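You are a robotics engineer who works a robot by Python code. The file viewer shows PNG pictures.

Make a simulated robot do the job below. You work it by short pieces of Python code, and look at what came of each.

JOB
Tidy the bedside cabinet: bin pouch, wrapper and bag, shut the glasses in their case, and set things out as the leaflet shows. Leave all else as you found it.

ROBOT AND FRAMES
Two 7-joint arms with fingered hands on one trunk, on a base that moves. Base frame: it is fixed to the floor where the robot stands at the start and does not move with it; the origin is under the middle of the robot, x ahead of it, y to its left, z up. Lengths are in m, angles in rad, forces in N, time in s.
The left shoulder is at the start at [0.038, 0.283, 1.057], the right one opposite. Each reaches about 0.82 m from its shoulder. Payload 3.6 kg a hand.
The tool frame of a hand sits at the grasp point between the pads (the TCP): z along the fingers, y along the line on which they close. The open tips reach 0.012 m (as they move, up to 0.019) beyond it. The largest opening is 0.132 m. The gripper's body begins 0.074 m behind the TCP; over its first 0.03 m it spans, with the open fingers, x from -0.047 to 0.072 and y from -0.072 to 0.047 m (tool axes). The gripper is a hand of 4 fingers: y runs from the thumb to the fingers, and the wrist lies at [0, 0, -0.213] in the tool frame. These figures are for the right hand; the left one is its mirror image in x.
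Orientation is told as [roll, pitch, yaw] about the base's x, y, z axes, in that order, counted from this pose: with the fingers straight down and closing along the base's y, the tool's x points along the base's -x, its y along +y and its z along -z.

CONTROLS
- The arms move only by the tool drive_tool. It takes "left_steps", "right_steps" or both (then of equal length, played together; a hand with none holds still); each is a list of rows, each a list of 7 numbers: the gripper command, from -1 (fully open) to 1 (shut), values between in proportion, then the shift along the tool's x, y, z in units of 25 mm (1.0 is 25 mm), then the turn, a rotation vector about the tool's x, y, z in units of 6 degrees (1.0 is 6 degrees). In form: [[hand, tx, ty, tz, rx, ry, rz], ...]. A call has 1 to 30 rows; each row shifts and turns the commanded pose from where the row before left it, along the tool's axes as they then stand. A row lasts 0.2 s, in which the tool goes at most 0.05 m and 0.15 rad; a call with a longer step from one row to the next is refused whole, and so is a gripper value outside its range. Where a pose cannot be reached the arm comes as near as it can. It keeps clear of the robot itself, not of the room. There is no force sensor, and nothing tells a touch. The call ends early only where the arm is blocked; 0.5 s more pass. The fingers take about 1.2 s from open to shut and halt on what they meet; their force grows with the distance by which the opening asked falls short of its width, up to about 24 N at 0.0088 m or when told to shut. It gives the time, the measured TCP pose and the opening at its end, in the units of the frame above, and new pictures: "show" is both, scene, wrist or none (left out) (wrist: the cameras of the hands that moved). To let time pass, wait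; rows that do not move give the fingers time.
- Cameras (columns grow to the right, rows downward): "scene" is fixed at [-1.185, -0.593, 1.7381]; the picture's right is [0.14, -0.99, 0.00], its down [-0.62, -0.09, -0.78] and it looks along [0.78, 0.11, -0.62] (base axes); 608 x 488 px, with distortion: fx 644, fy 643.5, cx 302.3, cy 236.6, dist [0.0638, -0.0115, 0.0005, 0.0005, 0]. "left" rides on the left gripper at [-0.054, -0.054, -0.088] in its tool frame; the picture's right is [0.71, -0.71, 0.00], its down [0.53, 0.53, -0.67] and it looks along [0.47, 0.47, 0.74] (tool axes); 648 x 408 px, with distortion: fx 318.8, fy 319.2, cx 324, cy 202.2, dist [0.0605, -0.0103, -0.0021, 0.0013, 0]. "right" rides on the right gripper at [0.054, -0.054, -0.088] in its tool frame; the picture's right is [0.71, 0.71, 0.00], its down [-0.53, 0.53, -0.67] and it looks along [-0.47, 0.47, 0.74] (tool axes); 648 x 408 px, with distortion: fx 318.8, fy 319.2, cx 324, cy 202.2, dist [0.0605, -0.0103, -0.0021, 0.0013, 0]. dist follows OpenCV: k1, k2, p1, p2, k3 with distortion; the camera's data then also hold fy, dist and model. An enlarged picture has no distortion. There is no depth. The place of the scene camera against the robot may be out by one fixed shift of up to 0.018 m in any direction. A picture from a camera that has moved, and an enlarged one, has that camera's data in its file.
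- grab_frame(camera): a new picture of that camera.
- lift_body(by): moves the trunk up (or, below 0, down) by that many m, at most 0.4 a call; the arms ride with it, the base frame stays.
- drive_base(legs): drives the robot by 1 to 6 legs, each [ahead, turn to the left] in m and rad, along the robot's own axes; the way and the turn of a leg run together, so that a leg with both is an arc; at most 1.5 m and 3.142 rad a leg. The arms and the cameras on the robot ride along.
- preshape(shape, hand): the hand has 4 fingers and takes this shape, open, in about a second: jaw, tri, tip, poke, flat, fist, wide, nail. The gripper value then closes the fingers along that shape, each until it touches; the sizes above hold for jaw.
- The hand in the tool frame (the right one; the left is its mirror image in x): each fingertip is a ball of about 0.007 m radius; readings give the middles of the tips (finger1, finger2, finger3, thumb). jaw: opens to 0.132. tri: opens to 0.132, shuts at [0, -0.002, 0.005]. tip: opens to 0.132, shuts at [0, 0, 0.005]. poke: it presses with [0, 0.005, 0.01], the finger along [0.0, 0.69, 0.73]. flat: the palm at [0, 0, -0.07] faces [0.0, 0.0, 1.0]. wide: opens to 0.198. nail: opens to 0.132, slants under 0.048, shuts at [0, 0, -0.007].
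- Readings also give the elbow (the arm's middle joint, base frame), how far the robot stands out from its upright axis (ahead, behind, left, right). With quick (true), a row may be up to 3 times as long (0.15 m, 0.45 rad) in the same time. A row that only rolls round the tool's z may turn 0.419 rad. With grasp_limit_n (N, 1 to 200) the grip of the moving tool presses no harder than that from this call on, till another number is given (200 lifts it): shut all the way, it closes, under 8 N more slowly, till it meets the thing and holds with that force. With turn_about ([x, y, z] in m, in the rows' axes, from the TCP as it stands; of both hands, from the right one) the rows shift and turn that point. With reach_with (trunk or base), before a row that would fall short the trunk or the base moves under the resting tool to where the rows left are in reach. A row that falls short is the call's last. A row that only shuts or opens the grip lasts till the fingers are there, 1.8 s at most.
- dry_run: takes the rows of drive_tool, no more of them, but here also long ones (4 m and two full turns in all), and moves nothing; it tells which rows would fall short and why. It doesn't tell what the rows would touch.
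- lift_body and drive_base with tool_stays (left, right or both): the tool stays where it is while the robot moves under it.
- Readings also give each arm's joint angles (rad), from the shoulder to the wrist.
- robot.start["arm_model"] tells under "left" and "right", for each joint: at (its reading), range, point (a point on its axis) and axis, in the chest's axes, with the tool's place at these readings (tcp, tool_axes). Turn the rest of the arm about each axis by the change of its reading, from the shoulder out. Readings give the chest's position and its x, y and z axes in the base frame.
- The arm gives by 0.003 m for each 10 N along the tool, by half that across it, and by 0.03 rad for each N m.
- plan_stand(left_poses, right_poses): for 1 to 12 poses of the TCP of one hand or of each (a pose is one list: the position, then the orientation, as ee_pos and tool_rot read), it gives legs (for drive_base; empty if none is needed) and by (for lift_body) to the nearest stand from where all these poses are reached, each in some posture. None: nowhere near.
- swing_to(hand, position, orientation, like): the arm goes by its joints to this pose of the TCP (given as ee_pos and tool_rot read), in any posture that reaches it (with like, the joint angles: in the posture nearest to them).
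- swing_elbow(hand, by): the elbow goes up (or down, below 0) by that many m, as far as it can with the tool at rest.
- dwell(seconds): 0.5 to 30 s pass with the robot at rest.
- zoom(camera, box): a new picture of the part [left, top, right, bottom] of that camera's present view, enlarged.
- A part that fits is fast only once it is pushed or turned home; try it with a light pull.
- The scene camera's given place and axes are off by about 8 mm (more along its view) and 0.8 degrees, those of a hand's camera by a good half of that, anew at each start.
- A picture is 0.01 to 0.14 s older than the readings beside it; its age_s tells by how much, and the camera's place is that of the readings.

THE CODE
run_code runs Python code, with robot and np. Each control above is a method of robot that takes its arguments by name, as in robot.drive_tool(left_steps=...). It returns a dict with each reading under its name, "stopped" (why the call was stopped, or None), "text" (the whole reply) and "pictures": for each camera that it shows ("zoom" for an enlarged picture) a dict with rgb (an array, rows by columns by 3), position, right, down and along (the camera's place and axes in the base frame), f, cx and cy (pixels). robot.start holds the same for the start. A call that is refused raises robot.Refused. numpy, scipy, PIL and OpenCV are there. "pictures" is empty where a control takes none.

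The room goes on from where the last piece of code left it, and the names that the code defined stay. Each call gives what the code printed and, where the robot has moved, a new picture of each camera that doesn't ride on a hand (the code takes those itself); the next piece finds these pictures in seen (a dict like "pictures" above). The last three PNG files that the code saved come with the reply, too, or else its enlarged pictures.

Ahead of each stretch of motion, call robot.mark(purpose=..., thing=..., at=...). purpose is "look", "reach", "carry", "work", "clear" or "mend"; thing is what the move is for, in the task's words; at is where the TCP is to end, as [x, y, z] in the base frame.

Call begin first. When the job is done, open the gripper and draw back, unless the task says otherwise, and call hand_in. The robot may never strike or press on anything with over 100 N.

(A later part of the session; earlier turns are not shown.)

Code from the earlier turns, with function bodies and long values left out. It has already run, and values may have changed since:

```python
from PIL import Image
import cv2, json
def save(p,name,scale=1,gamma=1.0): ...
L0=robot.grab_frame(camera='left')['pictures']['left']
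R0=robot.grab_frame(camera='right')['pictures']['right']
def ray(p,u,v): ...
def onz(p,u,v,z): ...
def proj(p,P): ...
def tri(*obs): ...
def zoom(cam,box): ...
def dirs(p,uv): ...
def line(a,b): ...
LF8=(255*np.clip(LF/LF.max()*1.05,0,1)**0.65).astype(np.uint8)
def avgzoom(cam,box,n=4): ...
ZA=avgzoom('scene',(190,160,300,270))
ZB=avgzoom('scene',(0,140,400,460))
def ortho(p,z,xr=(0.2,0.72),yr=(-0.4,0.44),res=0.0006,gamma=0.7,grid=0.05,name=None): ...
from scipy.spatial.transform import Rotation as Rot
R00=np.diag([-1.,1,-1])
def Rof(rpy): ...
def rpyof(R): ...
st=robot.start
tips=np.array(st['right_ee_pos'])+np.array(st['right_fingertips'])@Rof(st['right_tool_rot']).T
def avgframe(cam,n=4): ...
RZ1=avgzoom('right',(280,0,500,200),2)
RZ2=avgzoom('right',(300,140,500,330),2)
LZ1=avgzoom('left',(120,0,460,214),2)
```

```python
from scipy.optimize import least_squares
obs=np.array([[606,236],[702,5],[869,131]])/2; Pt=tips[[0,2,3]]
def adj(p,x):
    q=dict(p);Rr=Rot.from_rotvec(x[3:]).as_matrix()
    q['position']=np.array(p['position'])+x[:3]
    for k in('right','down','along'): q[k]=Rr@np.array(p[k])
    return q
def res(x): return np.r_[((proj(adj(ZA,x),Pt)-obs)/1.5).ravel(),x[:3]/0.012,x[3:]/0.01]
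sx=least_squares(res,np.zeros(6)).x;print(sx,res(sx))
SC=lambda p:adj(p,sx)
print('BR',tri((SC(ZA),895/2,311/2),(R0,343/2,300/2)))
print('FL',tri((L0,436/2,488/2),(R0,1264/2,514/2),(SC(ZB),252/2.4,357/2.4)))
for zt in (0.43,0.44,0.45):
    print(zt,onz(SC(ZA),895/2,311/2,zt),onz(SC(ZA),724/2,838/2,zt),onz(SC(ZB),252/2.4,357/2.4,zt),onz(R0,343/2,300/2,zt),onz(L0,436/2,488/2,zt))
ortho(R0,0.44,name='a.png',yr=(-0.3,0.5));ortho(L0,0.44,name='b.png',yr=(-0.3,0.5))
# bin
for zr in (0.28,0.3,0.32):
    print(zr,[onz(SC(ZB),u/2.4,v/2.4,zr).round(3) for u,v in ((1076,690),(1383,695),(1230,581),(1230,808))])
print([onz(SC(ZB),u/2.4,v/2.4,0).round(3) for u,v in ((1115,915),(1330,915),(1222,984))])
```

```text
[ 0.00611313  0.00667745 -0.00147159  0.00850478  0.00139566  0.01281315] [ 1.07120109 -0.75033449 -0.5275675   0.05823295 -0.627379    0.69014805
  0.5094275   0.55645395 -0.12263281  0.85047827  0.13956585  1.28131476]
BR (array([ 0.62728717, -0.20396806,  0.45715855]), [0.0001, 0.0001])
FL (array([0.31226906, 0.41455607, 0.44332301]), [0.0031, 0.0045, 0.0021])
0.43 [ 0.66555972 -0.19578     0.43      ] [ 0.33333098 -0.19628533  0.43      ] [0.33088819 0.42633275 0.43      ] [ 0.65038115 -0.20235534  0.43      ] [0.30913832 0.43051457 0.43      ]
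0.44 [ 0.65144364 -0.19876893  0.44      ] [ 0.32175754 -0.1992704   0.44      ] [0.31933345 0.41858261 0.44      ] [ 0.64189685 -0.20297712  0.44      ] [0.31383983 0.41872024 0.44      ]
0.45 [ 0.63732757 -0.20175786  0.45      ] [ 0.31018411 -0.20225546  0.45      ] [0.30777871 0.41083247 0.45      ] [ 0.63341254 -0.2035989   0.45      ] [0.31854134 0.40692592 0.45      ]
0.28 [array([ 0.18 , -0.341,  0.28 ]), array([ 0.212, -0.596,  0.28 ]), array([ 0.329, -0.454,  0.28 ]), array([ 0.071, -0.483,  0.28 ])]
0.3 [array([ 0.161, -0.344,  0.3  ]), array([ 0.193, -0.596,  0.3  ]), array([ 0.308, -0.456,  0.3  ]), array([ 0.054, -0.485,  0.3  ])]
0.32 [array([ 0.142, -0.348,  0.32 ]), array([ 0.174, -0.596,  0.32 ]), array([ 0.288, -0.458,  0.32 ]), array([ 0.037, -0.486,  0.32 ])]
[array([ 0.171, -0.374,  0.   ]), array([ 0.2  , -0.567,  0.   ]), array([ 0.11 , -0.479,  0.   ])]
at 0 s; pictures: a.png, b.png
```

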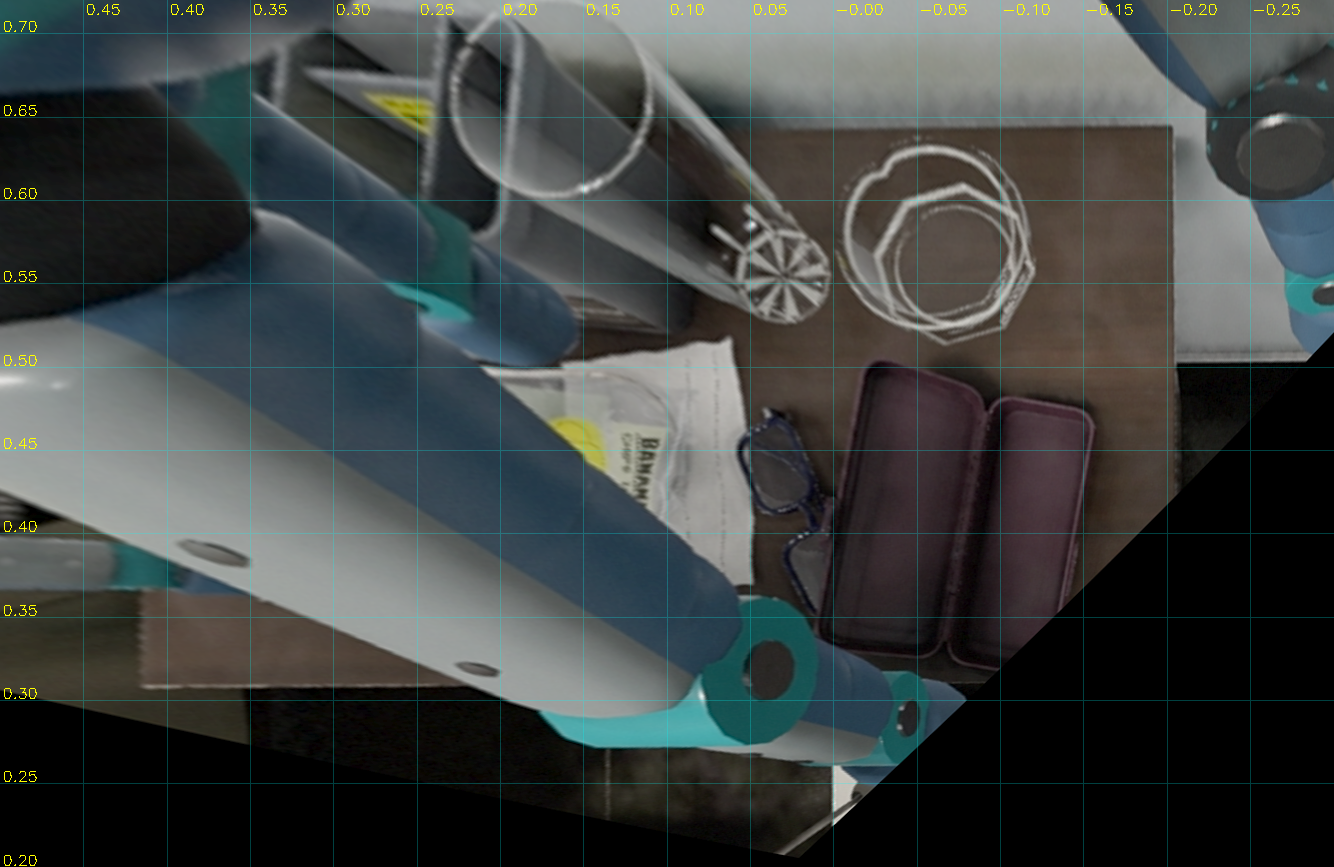

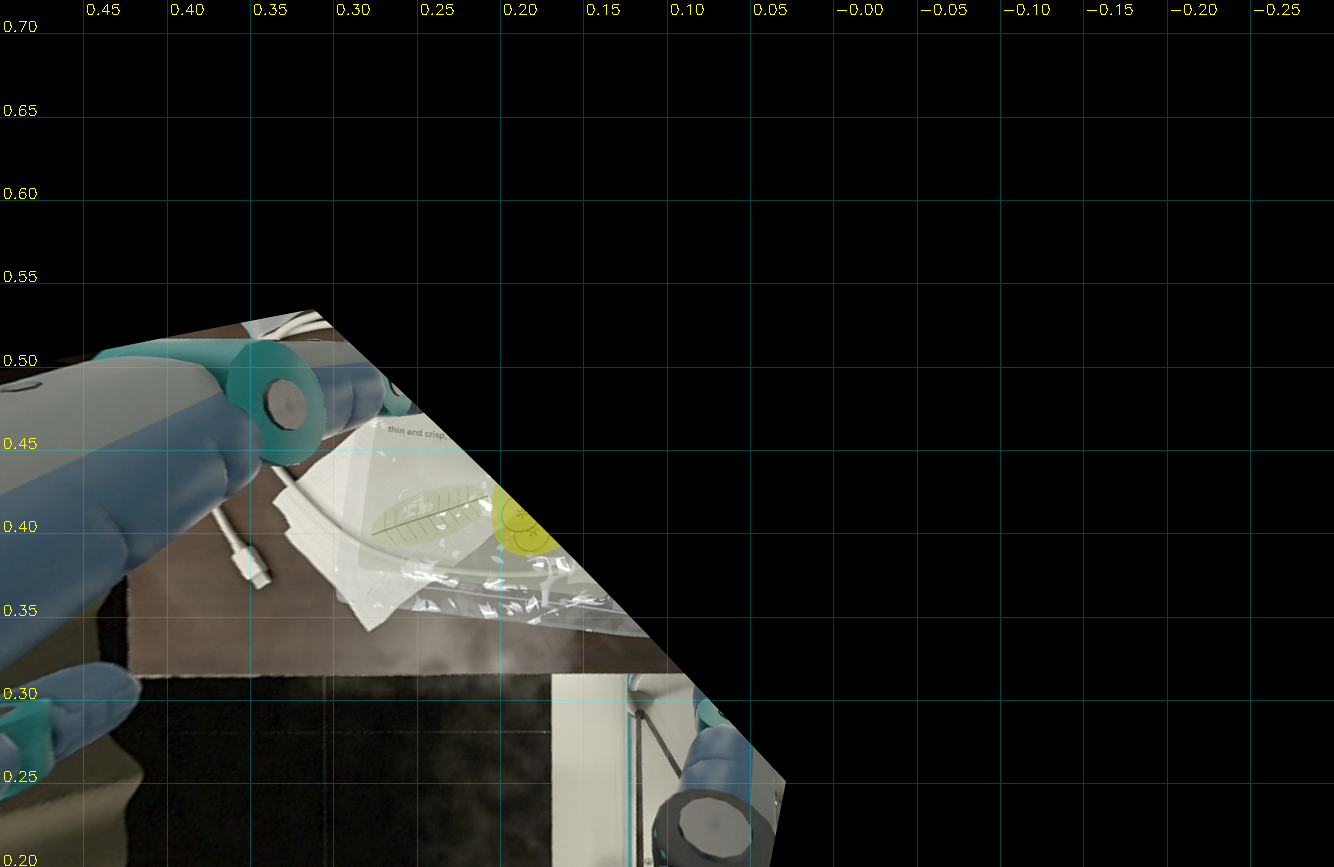

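```python
from scipy.spatial.transform import Slerp
from scipy.interpolate import PchipInterpolator
state=dict(robot.start)
grip={'left':-1.,'right':-1.}
def upd(r):
    for k,v in r.items():
        if k not in('pictures','text'): state[k]=v
    return r
def pose(h): return np.array(state[h+'_ee_pos'],float),Rof(state[h+'_tool_rot'])
def Ry(yaw,tilt=0,tdir=0):
    "tool down, turned by yaw (deg); fingers then leaned by tilt (deg) toward the heading tdir (deg)"
    a=np.radians(tdir);ax=np.array([np.sin(a),-np.cos(a),0])
    return Rot.from_rotvec(ax*np.radians(tilt)).as_matrix()@Rot.from_euler('z',yaw,degrees=True).as_matrix()@R00
def plan(h,wps,v=0.04,w=0.135,n=None,start=None,g0=None,ease=True,vend=None):
    "wps: list of (pos,R or None,grip or None); smooth path through them; returns list of (p,R,g)"
    p0,R0_=start if start is not None else pose(h)
    Ps=[p0];Rs=[R0_];Gs=[grip[h] if g0 is None else g0]
    for wp in wps:
        Ps.append(np.array(wp[0],float));Rs.append(Rs[-1] if len(wp)<2 or wp[1] is None else wp[1]);Gs.append(Gs[-1] if len(wp)<3 or wp[2] is None else wp[2])
    Ps=np.array(Ps);RR=Rot.from_matrix(np.array(Rs))
    c=np.maximum(np.linalg.norm(np.diff(Ps,axis=0),axis=1)/v,(RR[:-1].inv()*RR[1:]).magnitude()/w)+1e-3
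    t=np.r_[0,np.cumsum(c)]
    fp=PchipInterpolator(t,Ps);sl=Slerp(t,RR)
    tt=np.linspace(0,t[-1],600);pp=fp(tt);rr=sl(tt)
    ds=np.maximum(np.linalg.norm(np.diff(pp,axis=0),axis=1)/v,(rr[:-1].inv()*rr[1:]).magnitude()/w)+1e-9
    s=np.r_[0,np.cumsum(ds)]
    def prof(N):
        k=np.ones(N)
        if ease and N>=4: k[0]=0.55;k[-1]=0.45
        if ease and N>=8: k[-2]=0.8;k[-1]=0.35
        return k
    N=1
    while prof(N).sum()<s[-1]: N+=1
    if n: N=max(N,n)
    k=prof(N);si=np.cumsum(k)/k.sum()*s[-1];ti=np.clip(np.interp(si,s,tt),0,t[-1])
    return [(fp(x),sl(x).as_matrix(),float(np.interp(x,t,Gs))) for x in ti]
def rows(h,path,start=None):
    p,R=start if start is not None else pose(h);out=[]
    for q,Q,g in path:
        out.append([float(np.clip(g,-1,1))]+list(R.T@(q-p)/0.025)+list(Rot.from_matrix(R.T@Q).as_rotvec()/np.radians(6)));p,R=q,Q
    return [[float(x) for x in r] for r in out]
def brief(r):
    for h in('left','right'):
        print(h,state[h+'_ee_pos'],state[h+'_tool_rot'],'w',state[h+'_grip_width'],'q',state[h+'_joint angles'],'el',state[h+'_elbow'])
    print('t',state['time_s'],'chest',state['chest position'],'base',state['robot x, y, heading'],'stopped',r.get('stopped'))
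def run(left=None,right=None,show='none',quiet=False,**kw):
    ps={h:p for h,p in(('left',left),('right',right)) if p}
    N=max(len(p) for p in ps.values())
    rs={h:rows(h,list(p)+[p[-1]]*(N-len(p))) for h,p in ps.items()}
    for i in range(0,N,30):
        r=upd(robot.drive_tool(**{h+'_steps':x[i:i+30] for h,x in rs.items()},show=show,**kw))
        for h in ps: grip[h]=rs[h][min(i+29,N-1)][0]
        if r['stopped']: print(r['text']);break
    if not quiet:
        brief(r)
        for h,p in ps.items(): print(h,'err mm',((pose(h)[0]-p[-1][0])*1000).round(1),'deg',np.degrees(Rot.from_matrix(pose(h)[1]@p[-1][1].T).as_rotvec()).round(1))
    return r
def dry(left=None,right=None):
    ps={h:p for h,p in(('left',left),('right',right)) if p}
    N=max(len(p) for p in ps.values())
    r=robot.dry_run(**{h+'_steps':rows(h,list(p)+[p[-1]]*(N-len(p))) for h,p in ps.items()});print(N,r['text']);return r
pl=plan('left',[((0.35,0.25,0.70),Ry(-80)),((0.33,0.30,0.76),Ry(-160))])
dry(left=pl)
for ps in ([[0.42,0.18,0.45,0,0,0],[0.185,-0.47,0.36,0,0,0]],[[0.42,0.18,0.45,0,0,0]],[[0.42,0.28,0.45,0,0,0],[0.185,-0.47,0.4,0,0,0]],[[0.185,-0.47,0.36,0,0,0]]):
    print(robot.plan_stand(right_poses=ps)['text'])
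print([onz(SC(ZB),u/2.4,v/2.4,0.12).round(3) for u,v in ((962,778),(292,1105))])
z=avgzoom('scene',(590,170,608,290),2);save(z,'a.png',2,0.6)
```

```text
22 every row is in reach
left fingertips at the last pose, as now bent (base frame): [[0.261, 0.275, 0.756], [0.355, 0.231, 0.756], [0.398, 0.324, 0.756], [0.305, 0.368, 0.756]]
legs: [[0.0, -1.571], [-0.075, 0.0], [0.0, 1.833]]
by: -0.2
legs: [[0.0, -1.571], [-0.075, 0.0], [0.0, 1.833]]
by: -0.2
legs: [[0.0, -1.571], [-0.15, 0.0], [0.0, 1.833]]
by: -0.3
legs: []
by: -0.1
[array([ 0.207, -0.23 ,  0.12 ]), array([-0.202,  0.225,  0.12 ])]
at 0 s; pictures: scene, a.png
```

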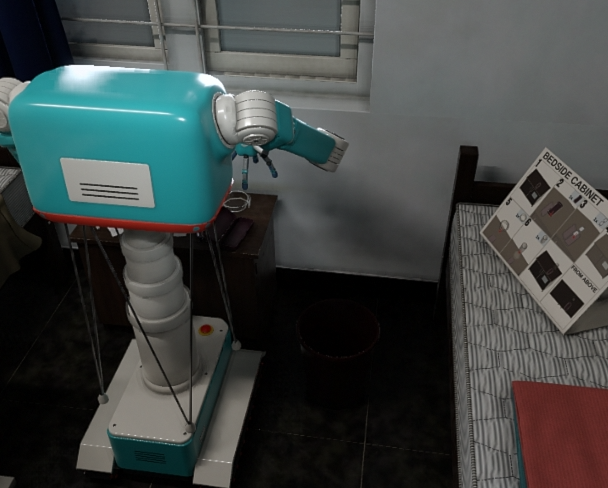

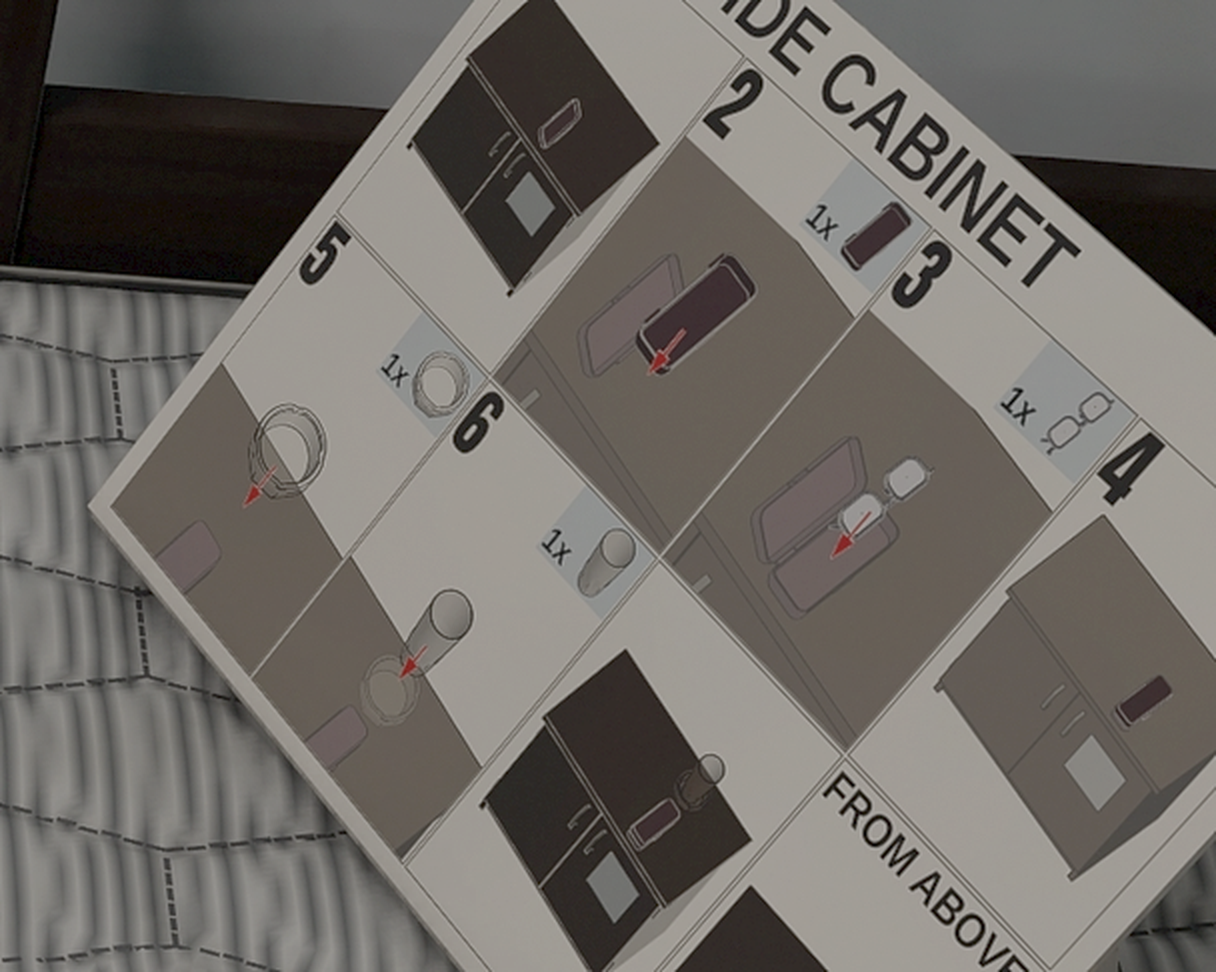

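```python
robot.mark(purpose='look',thing='pouch, wrapper and bag',at=[0.33,0.30,0.76])
r=run(left=pl)
L1=avgframe('left',3);save(L1,'a.png',2,0.7)
ZT=0.447
ortho(L1,ZT,name='b.png',yr=(-0.25,0.47),xr=(0.25,0.72),res=0.0005)
```

```text
left [0.3295, 0.2986, 0.7604] [-0.001, 0.0, -2.793] w 0.1319 q [0.763, 1.272, -0.915, 2.325, 1.271, -1.51, -0.045] el [0.1937, 0.5544, 1.0009]
right [0.4116, -0.1692, 0.6871] [0.001, 0.002, -0.001] w 0.1319 q [0.763, 0.616, -0.869, 1.838, 0.932, -1.735, -0.471] el [0.2581, -0.4128, 0.8719]
t 6.7 chest [0.0161, -0.0005, 1.0582] base [0.0049, 0.0011, -0.002] stopped None
left err mm [-0.5 -1.4  0.4] deg [ 0.1  0.  -0. ]
at 7 s; pictures: scene, a.png, b.png
```

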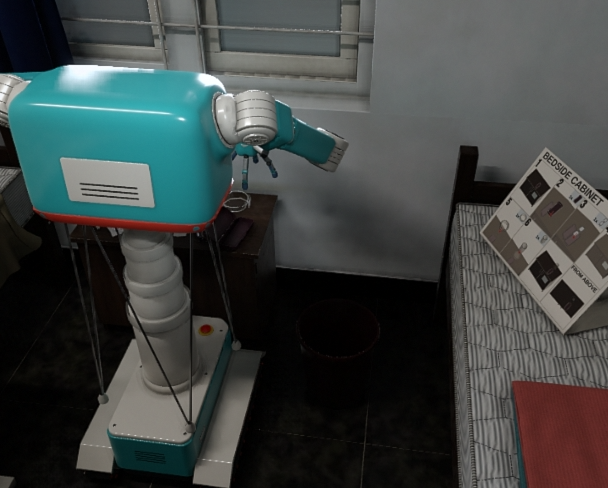

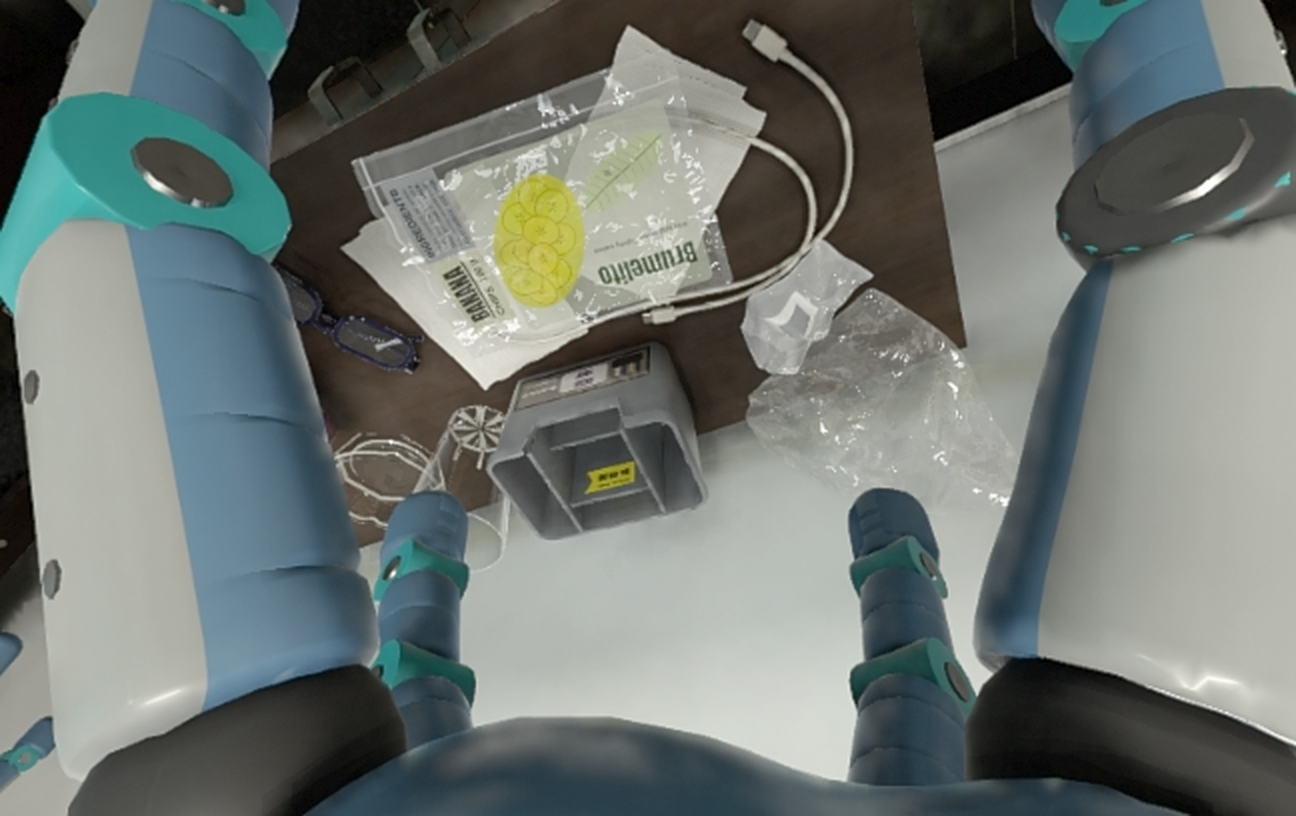

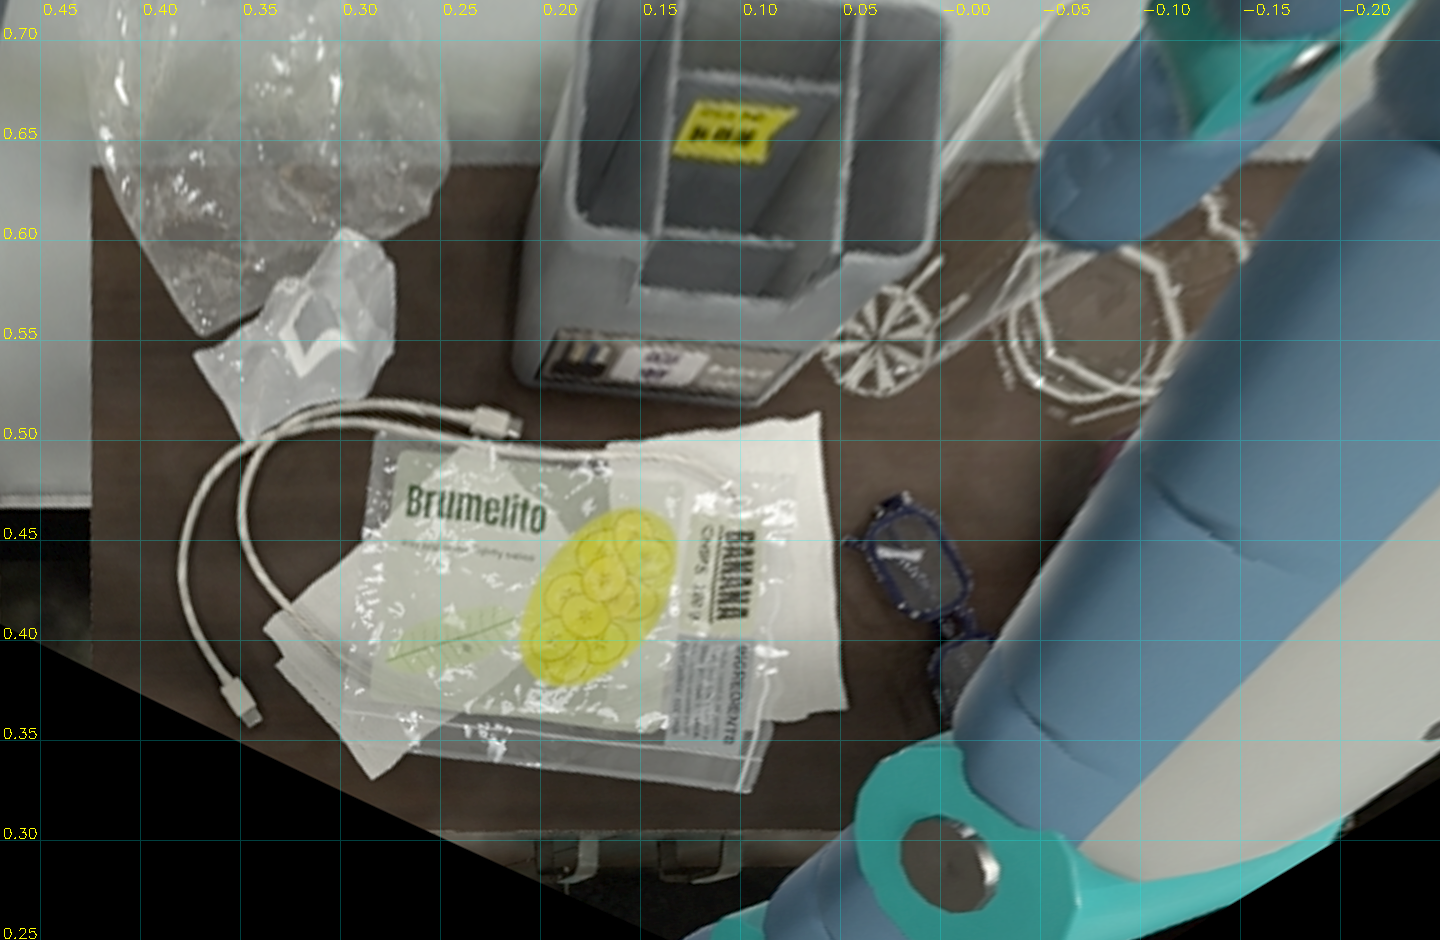

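```python
LA=avgzoom('left',(165,5,395,200),3);save(LA,'a.png',2.4,0.9)
LB=avgzoom('left',(350,100,530,265),3);save(LB,'b.png',2.4,0.9)
LC=avgzoom('left',(130,120,370,290),3);save(LC,'c.png',2.4,0.7)
```

```text
at 7 s; pictures: a.png, b.png, c.png
```

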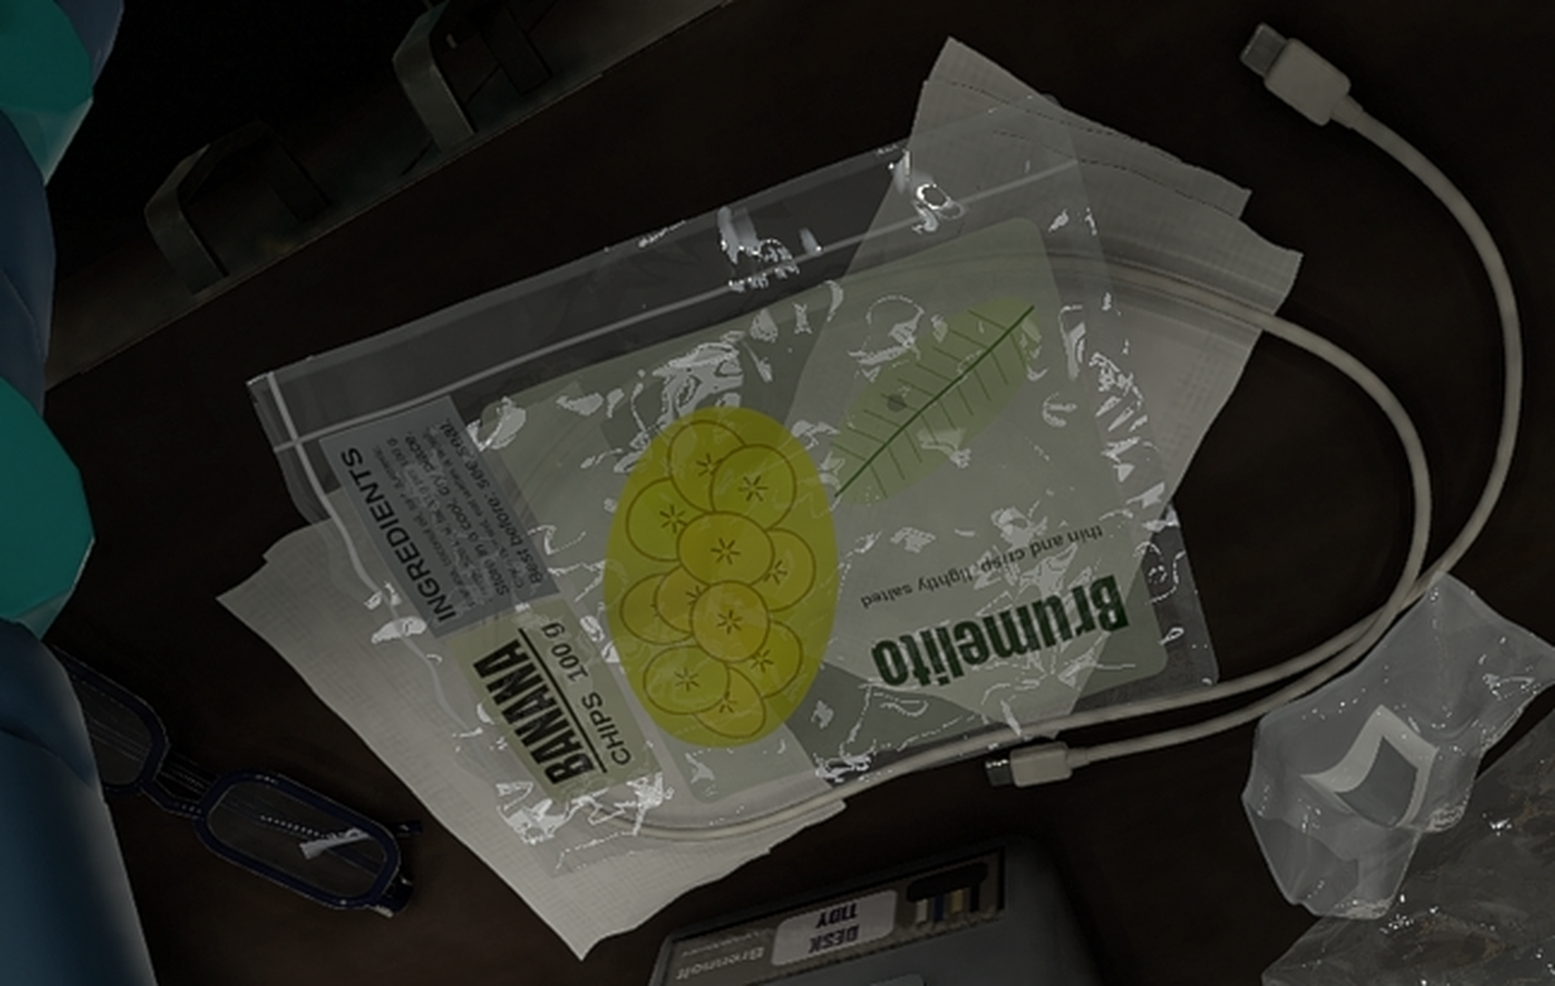

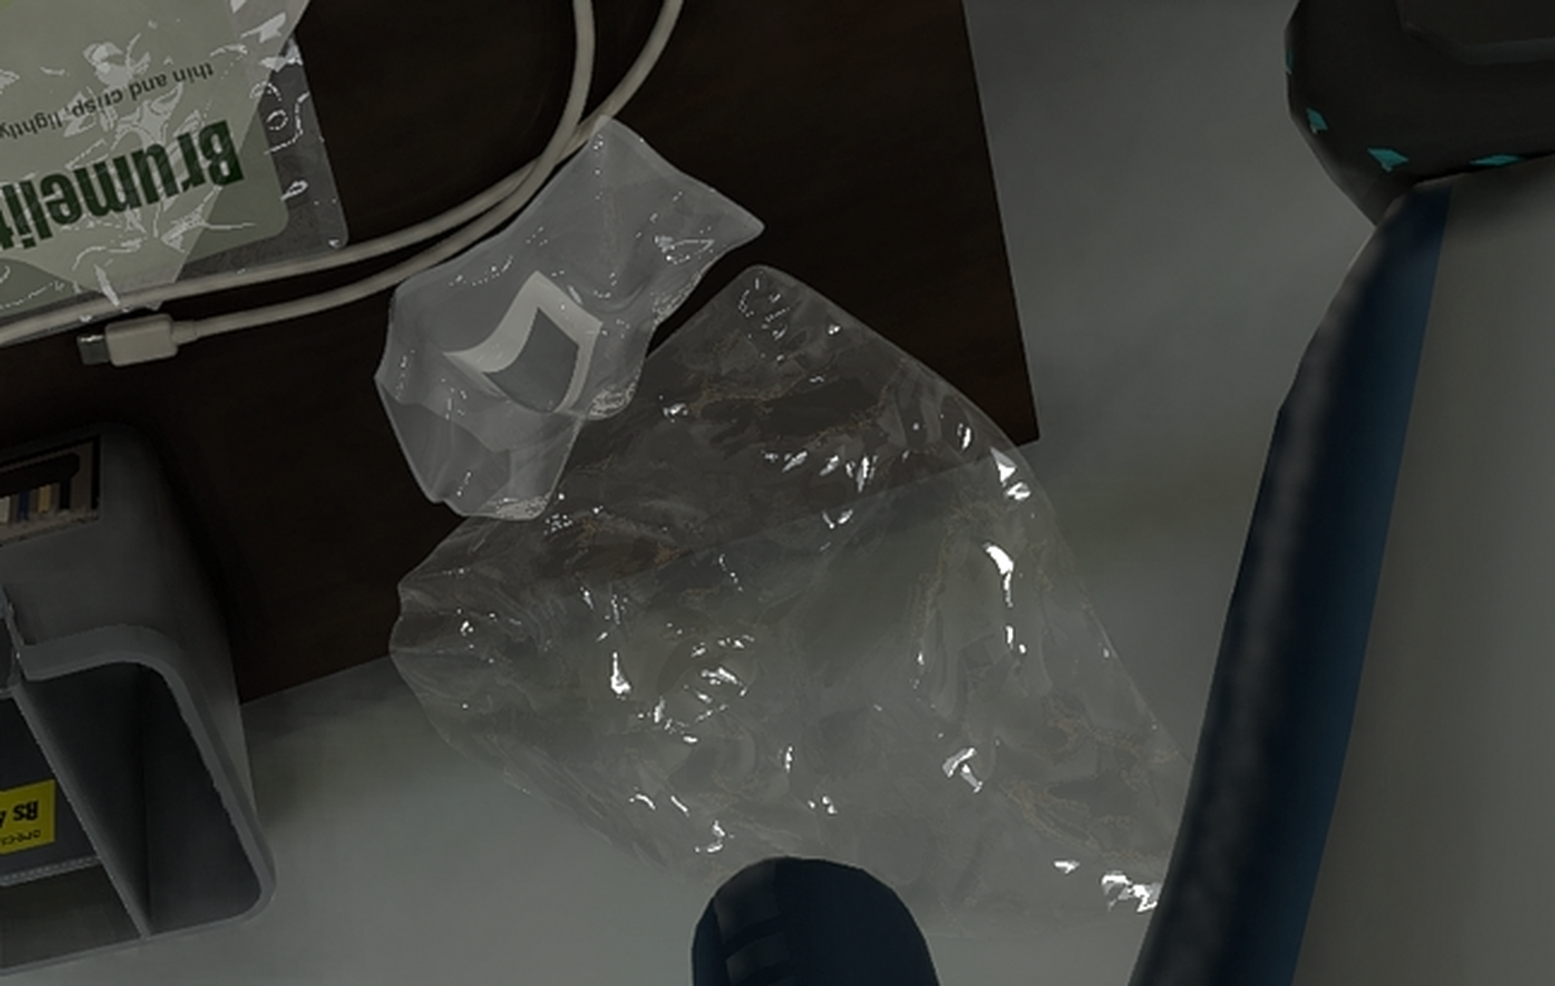

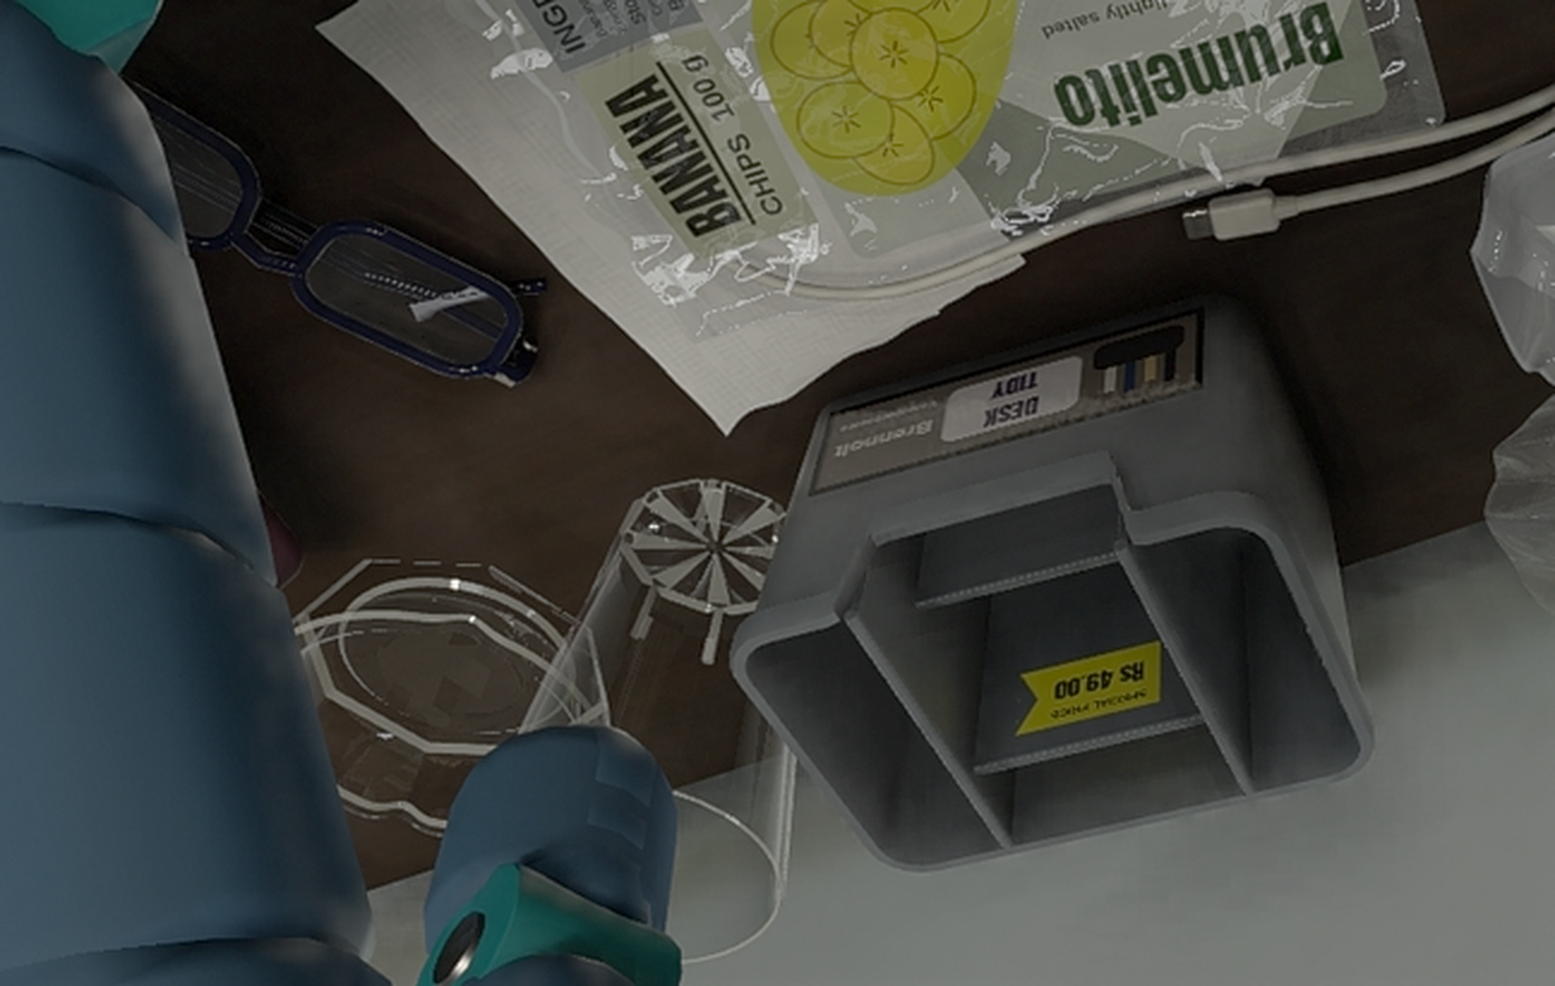

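```python
np.set_printoptions(precision=4,suppress=True)
def T(name,*o): 
    X,e=tri(*[(p,u/s,v/s) for p,s,u,v in o]);print(name,X,e);return X
T('star1',(LZ1,2,621,22),(LA,2.4,753,488))
T('star2',(LZ1,2,697,42),(LA,2.4,708,465))
T('leafA',(LZ1,2,390,426),(LA,2.4,1033,307))
T('leafB',(LZ1,2,499,71),(LA,2.4,838,494))
T('napkin',(LZ1,2,599,596),(LA,2.4,950,38))
T('plug',(LZ1,2,347,680),(LA,2.4,1251,42))
T('thin',(LZ1,2,120,155),(LA,2.4,1101,530))
T('napkinR',(RZ2,2,593,302),(LC,2.4,727,435))
T('napkinR2',(RZ2,2,987,5),(LC,2.4,316,26))
T('tumbler foot',(RZ2,2,444,310),(LC,2.4,715,550))
T('B of banana',(RZ2,2,826,270),(LC,2.4,692,238))
T('glass hinge',(RZ2,2,660,195),(LC,2.4,512,384))
T('temple tip',(RZ2,2,731,176),(LC,2.4,545,287))
T('pouch corner',(RZ2,2,706,287),(LC,2.4,699,339))
T('BL corner?',(LB,2.4,1039,439),(L1,2,967,347))
for z in (0.447,0.455,0.46): print(z,[onz(LA,u/2.4,v/2.4,z)[:2] for u,v in ((248,381),(1050,95),(1220,680),(552,876))])
```

```text
star1 [0.4098 0.1882 0.4281] [0.0022, 0.0022]
star2 [0.3985 0.181  0.429 ] [0.0019, 0.0019]
leafA [0.3961 0.2772 0.4372] [0.0027, 0.0027]
leafB [0.4202 0.2089 0.431 ] [0.0024, 0.0024]
napkin [0.3358 0.2837 0.4303] [0.0019, 0.0019]
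plug [0.3651 0.3445 0.4345] [0.0027, 0.0027]
thin [0.4603 0.2687 0.4327] [0.0035, 0.0035]
napkinR [0.5161 0.0595 0.4443] [0.0009, 0.0009]
napkinR2 [0.3684 0.0455 0.4445] [0.0014, 0.0014]
tumbler foot [0.5539 0.0286 0.443 ] [0.0008, 0.0008]
B of banana [0.4523 0.0946 0.4509] [0.0008, 0.0008]
glass hinge [0.4681 0.0267 0.4583] [0.0001, 0.0001]
temple tip [0.4527 0.046  0.445 ] [0.0003, 0.0003]
pouch corner [0.4828 0.0753 0.4488] [0.0004, 0.0004]
BL corner? [0.2585 0.3304 0.8486] [0.0, 0.0]
0.447 [array([0.3246, 0.0958]), array([0.3505, 0.2994]), array([0.5056, 0.2822]), array([0.4833, 0.0726])]
0.455 [array([0.3233, 0.1005]), array([0.3487, 0.3   ]), array([0.5006, 0.2832]), array([0.4788, 0.0777])]
0.46 [array([0.3225, 0.1034]), array([0.3475, 0.3004]), array([0.4976, 0.2838]), array([0.476 , 0.0809])]
at 7 s; pictures: none, as the robot has not moved
```

```python
def tipsw(h): 
    p,R=pose(h);return p+np.array(state[h+'_fingertips'])@R.T
ims=[];FT={}
for h in('left','right'):
    z=avgzoom(h,(170,220,490,330),2);FT[h]=z
    im=cv2.resize((255*(z['rgb']/255.)**0.6).astype(np.uint8),None,fx=2.5,fy=2.5,interpolation=cv2.INTER_CUBIC)
    for q in proj(z,tipsw(h)):
        if 0<q[0]<648 and 0<q[1]<408: cv2.circle(im,tuple((q*2.5).astype(int)),4,(255,0,0),-1);cv2.circle(im,tuple((q*2.5).astype(int)),int(2.5*z['f']*0.007/0.16),(255,0,0),1);print(h,q*2.5)
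    ims.append(im[200:800])
save(np.vstack(ims),'a.png')
im=ortho(LA,0.45,xr=(0.29,0.54),yr=(0.02,0.40),res=0.00025,gamma=0.6,grid=0.02,name='b.png')
```

```text
left [249.8762 494.7794]
left [1348.2405  498.3366]
right [1319.7569  487.7956]
right [247.1365 486.8856]
at 7 s; pictures: a.png, b.png
```

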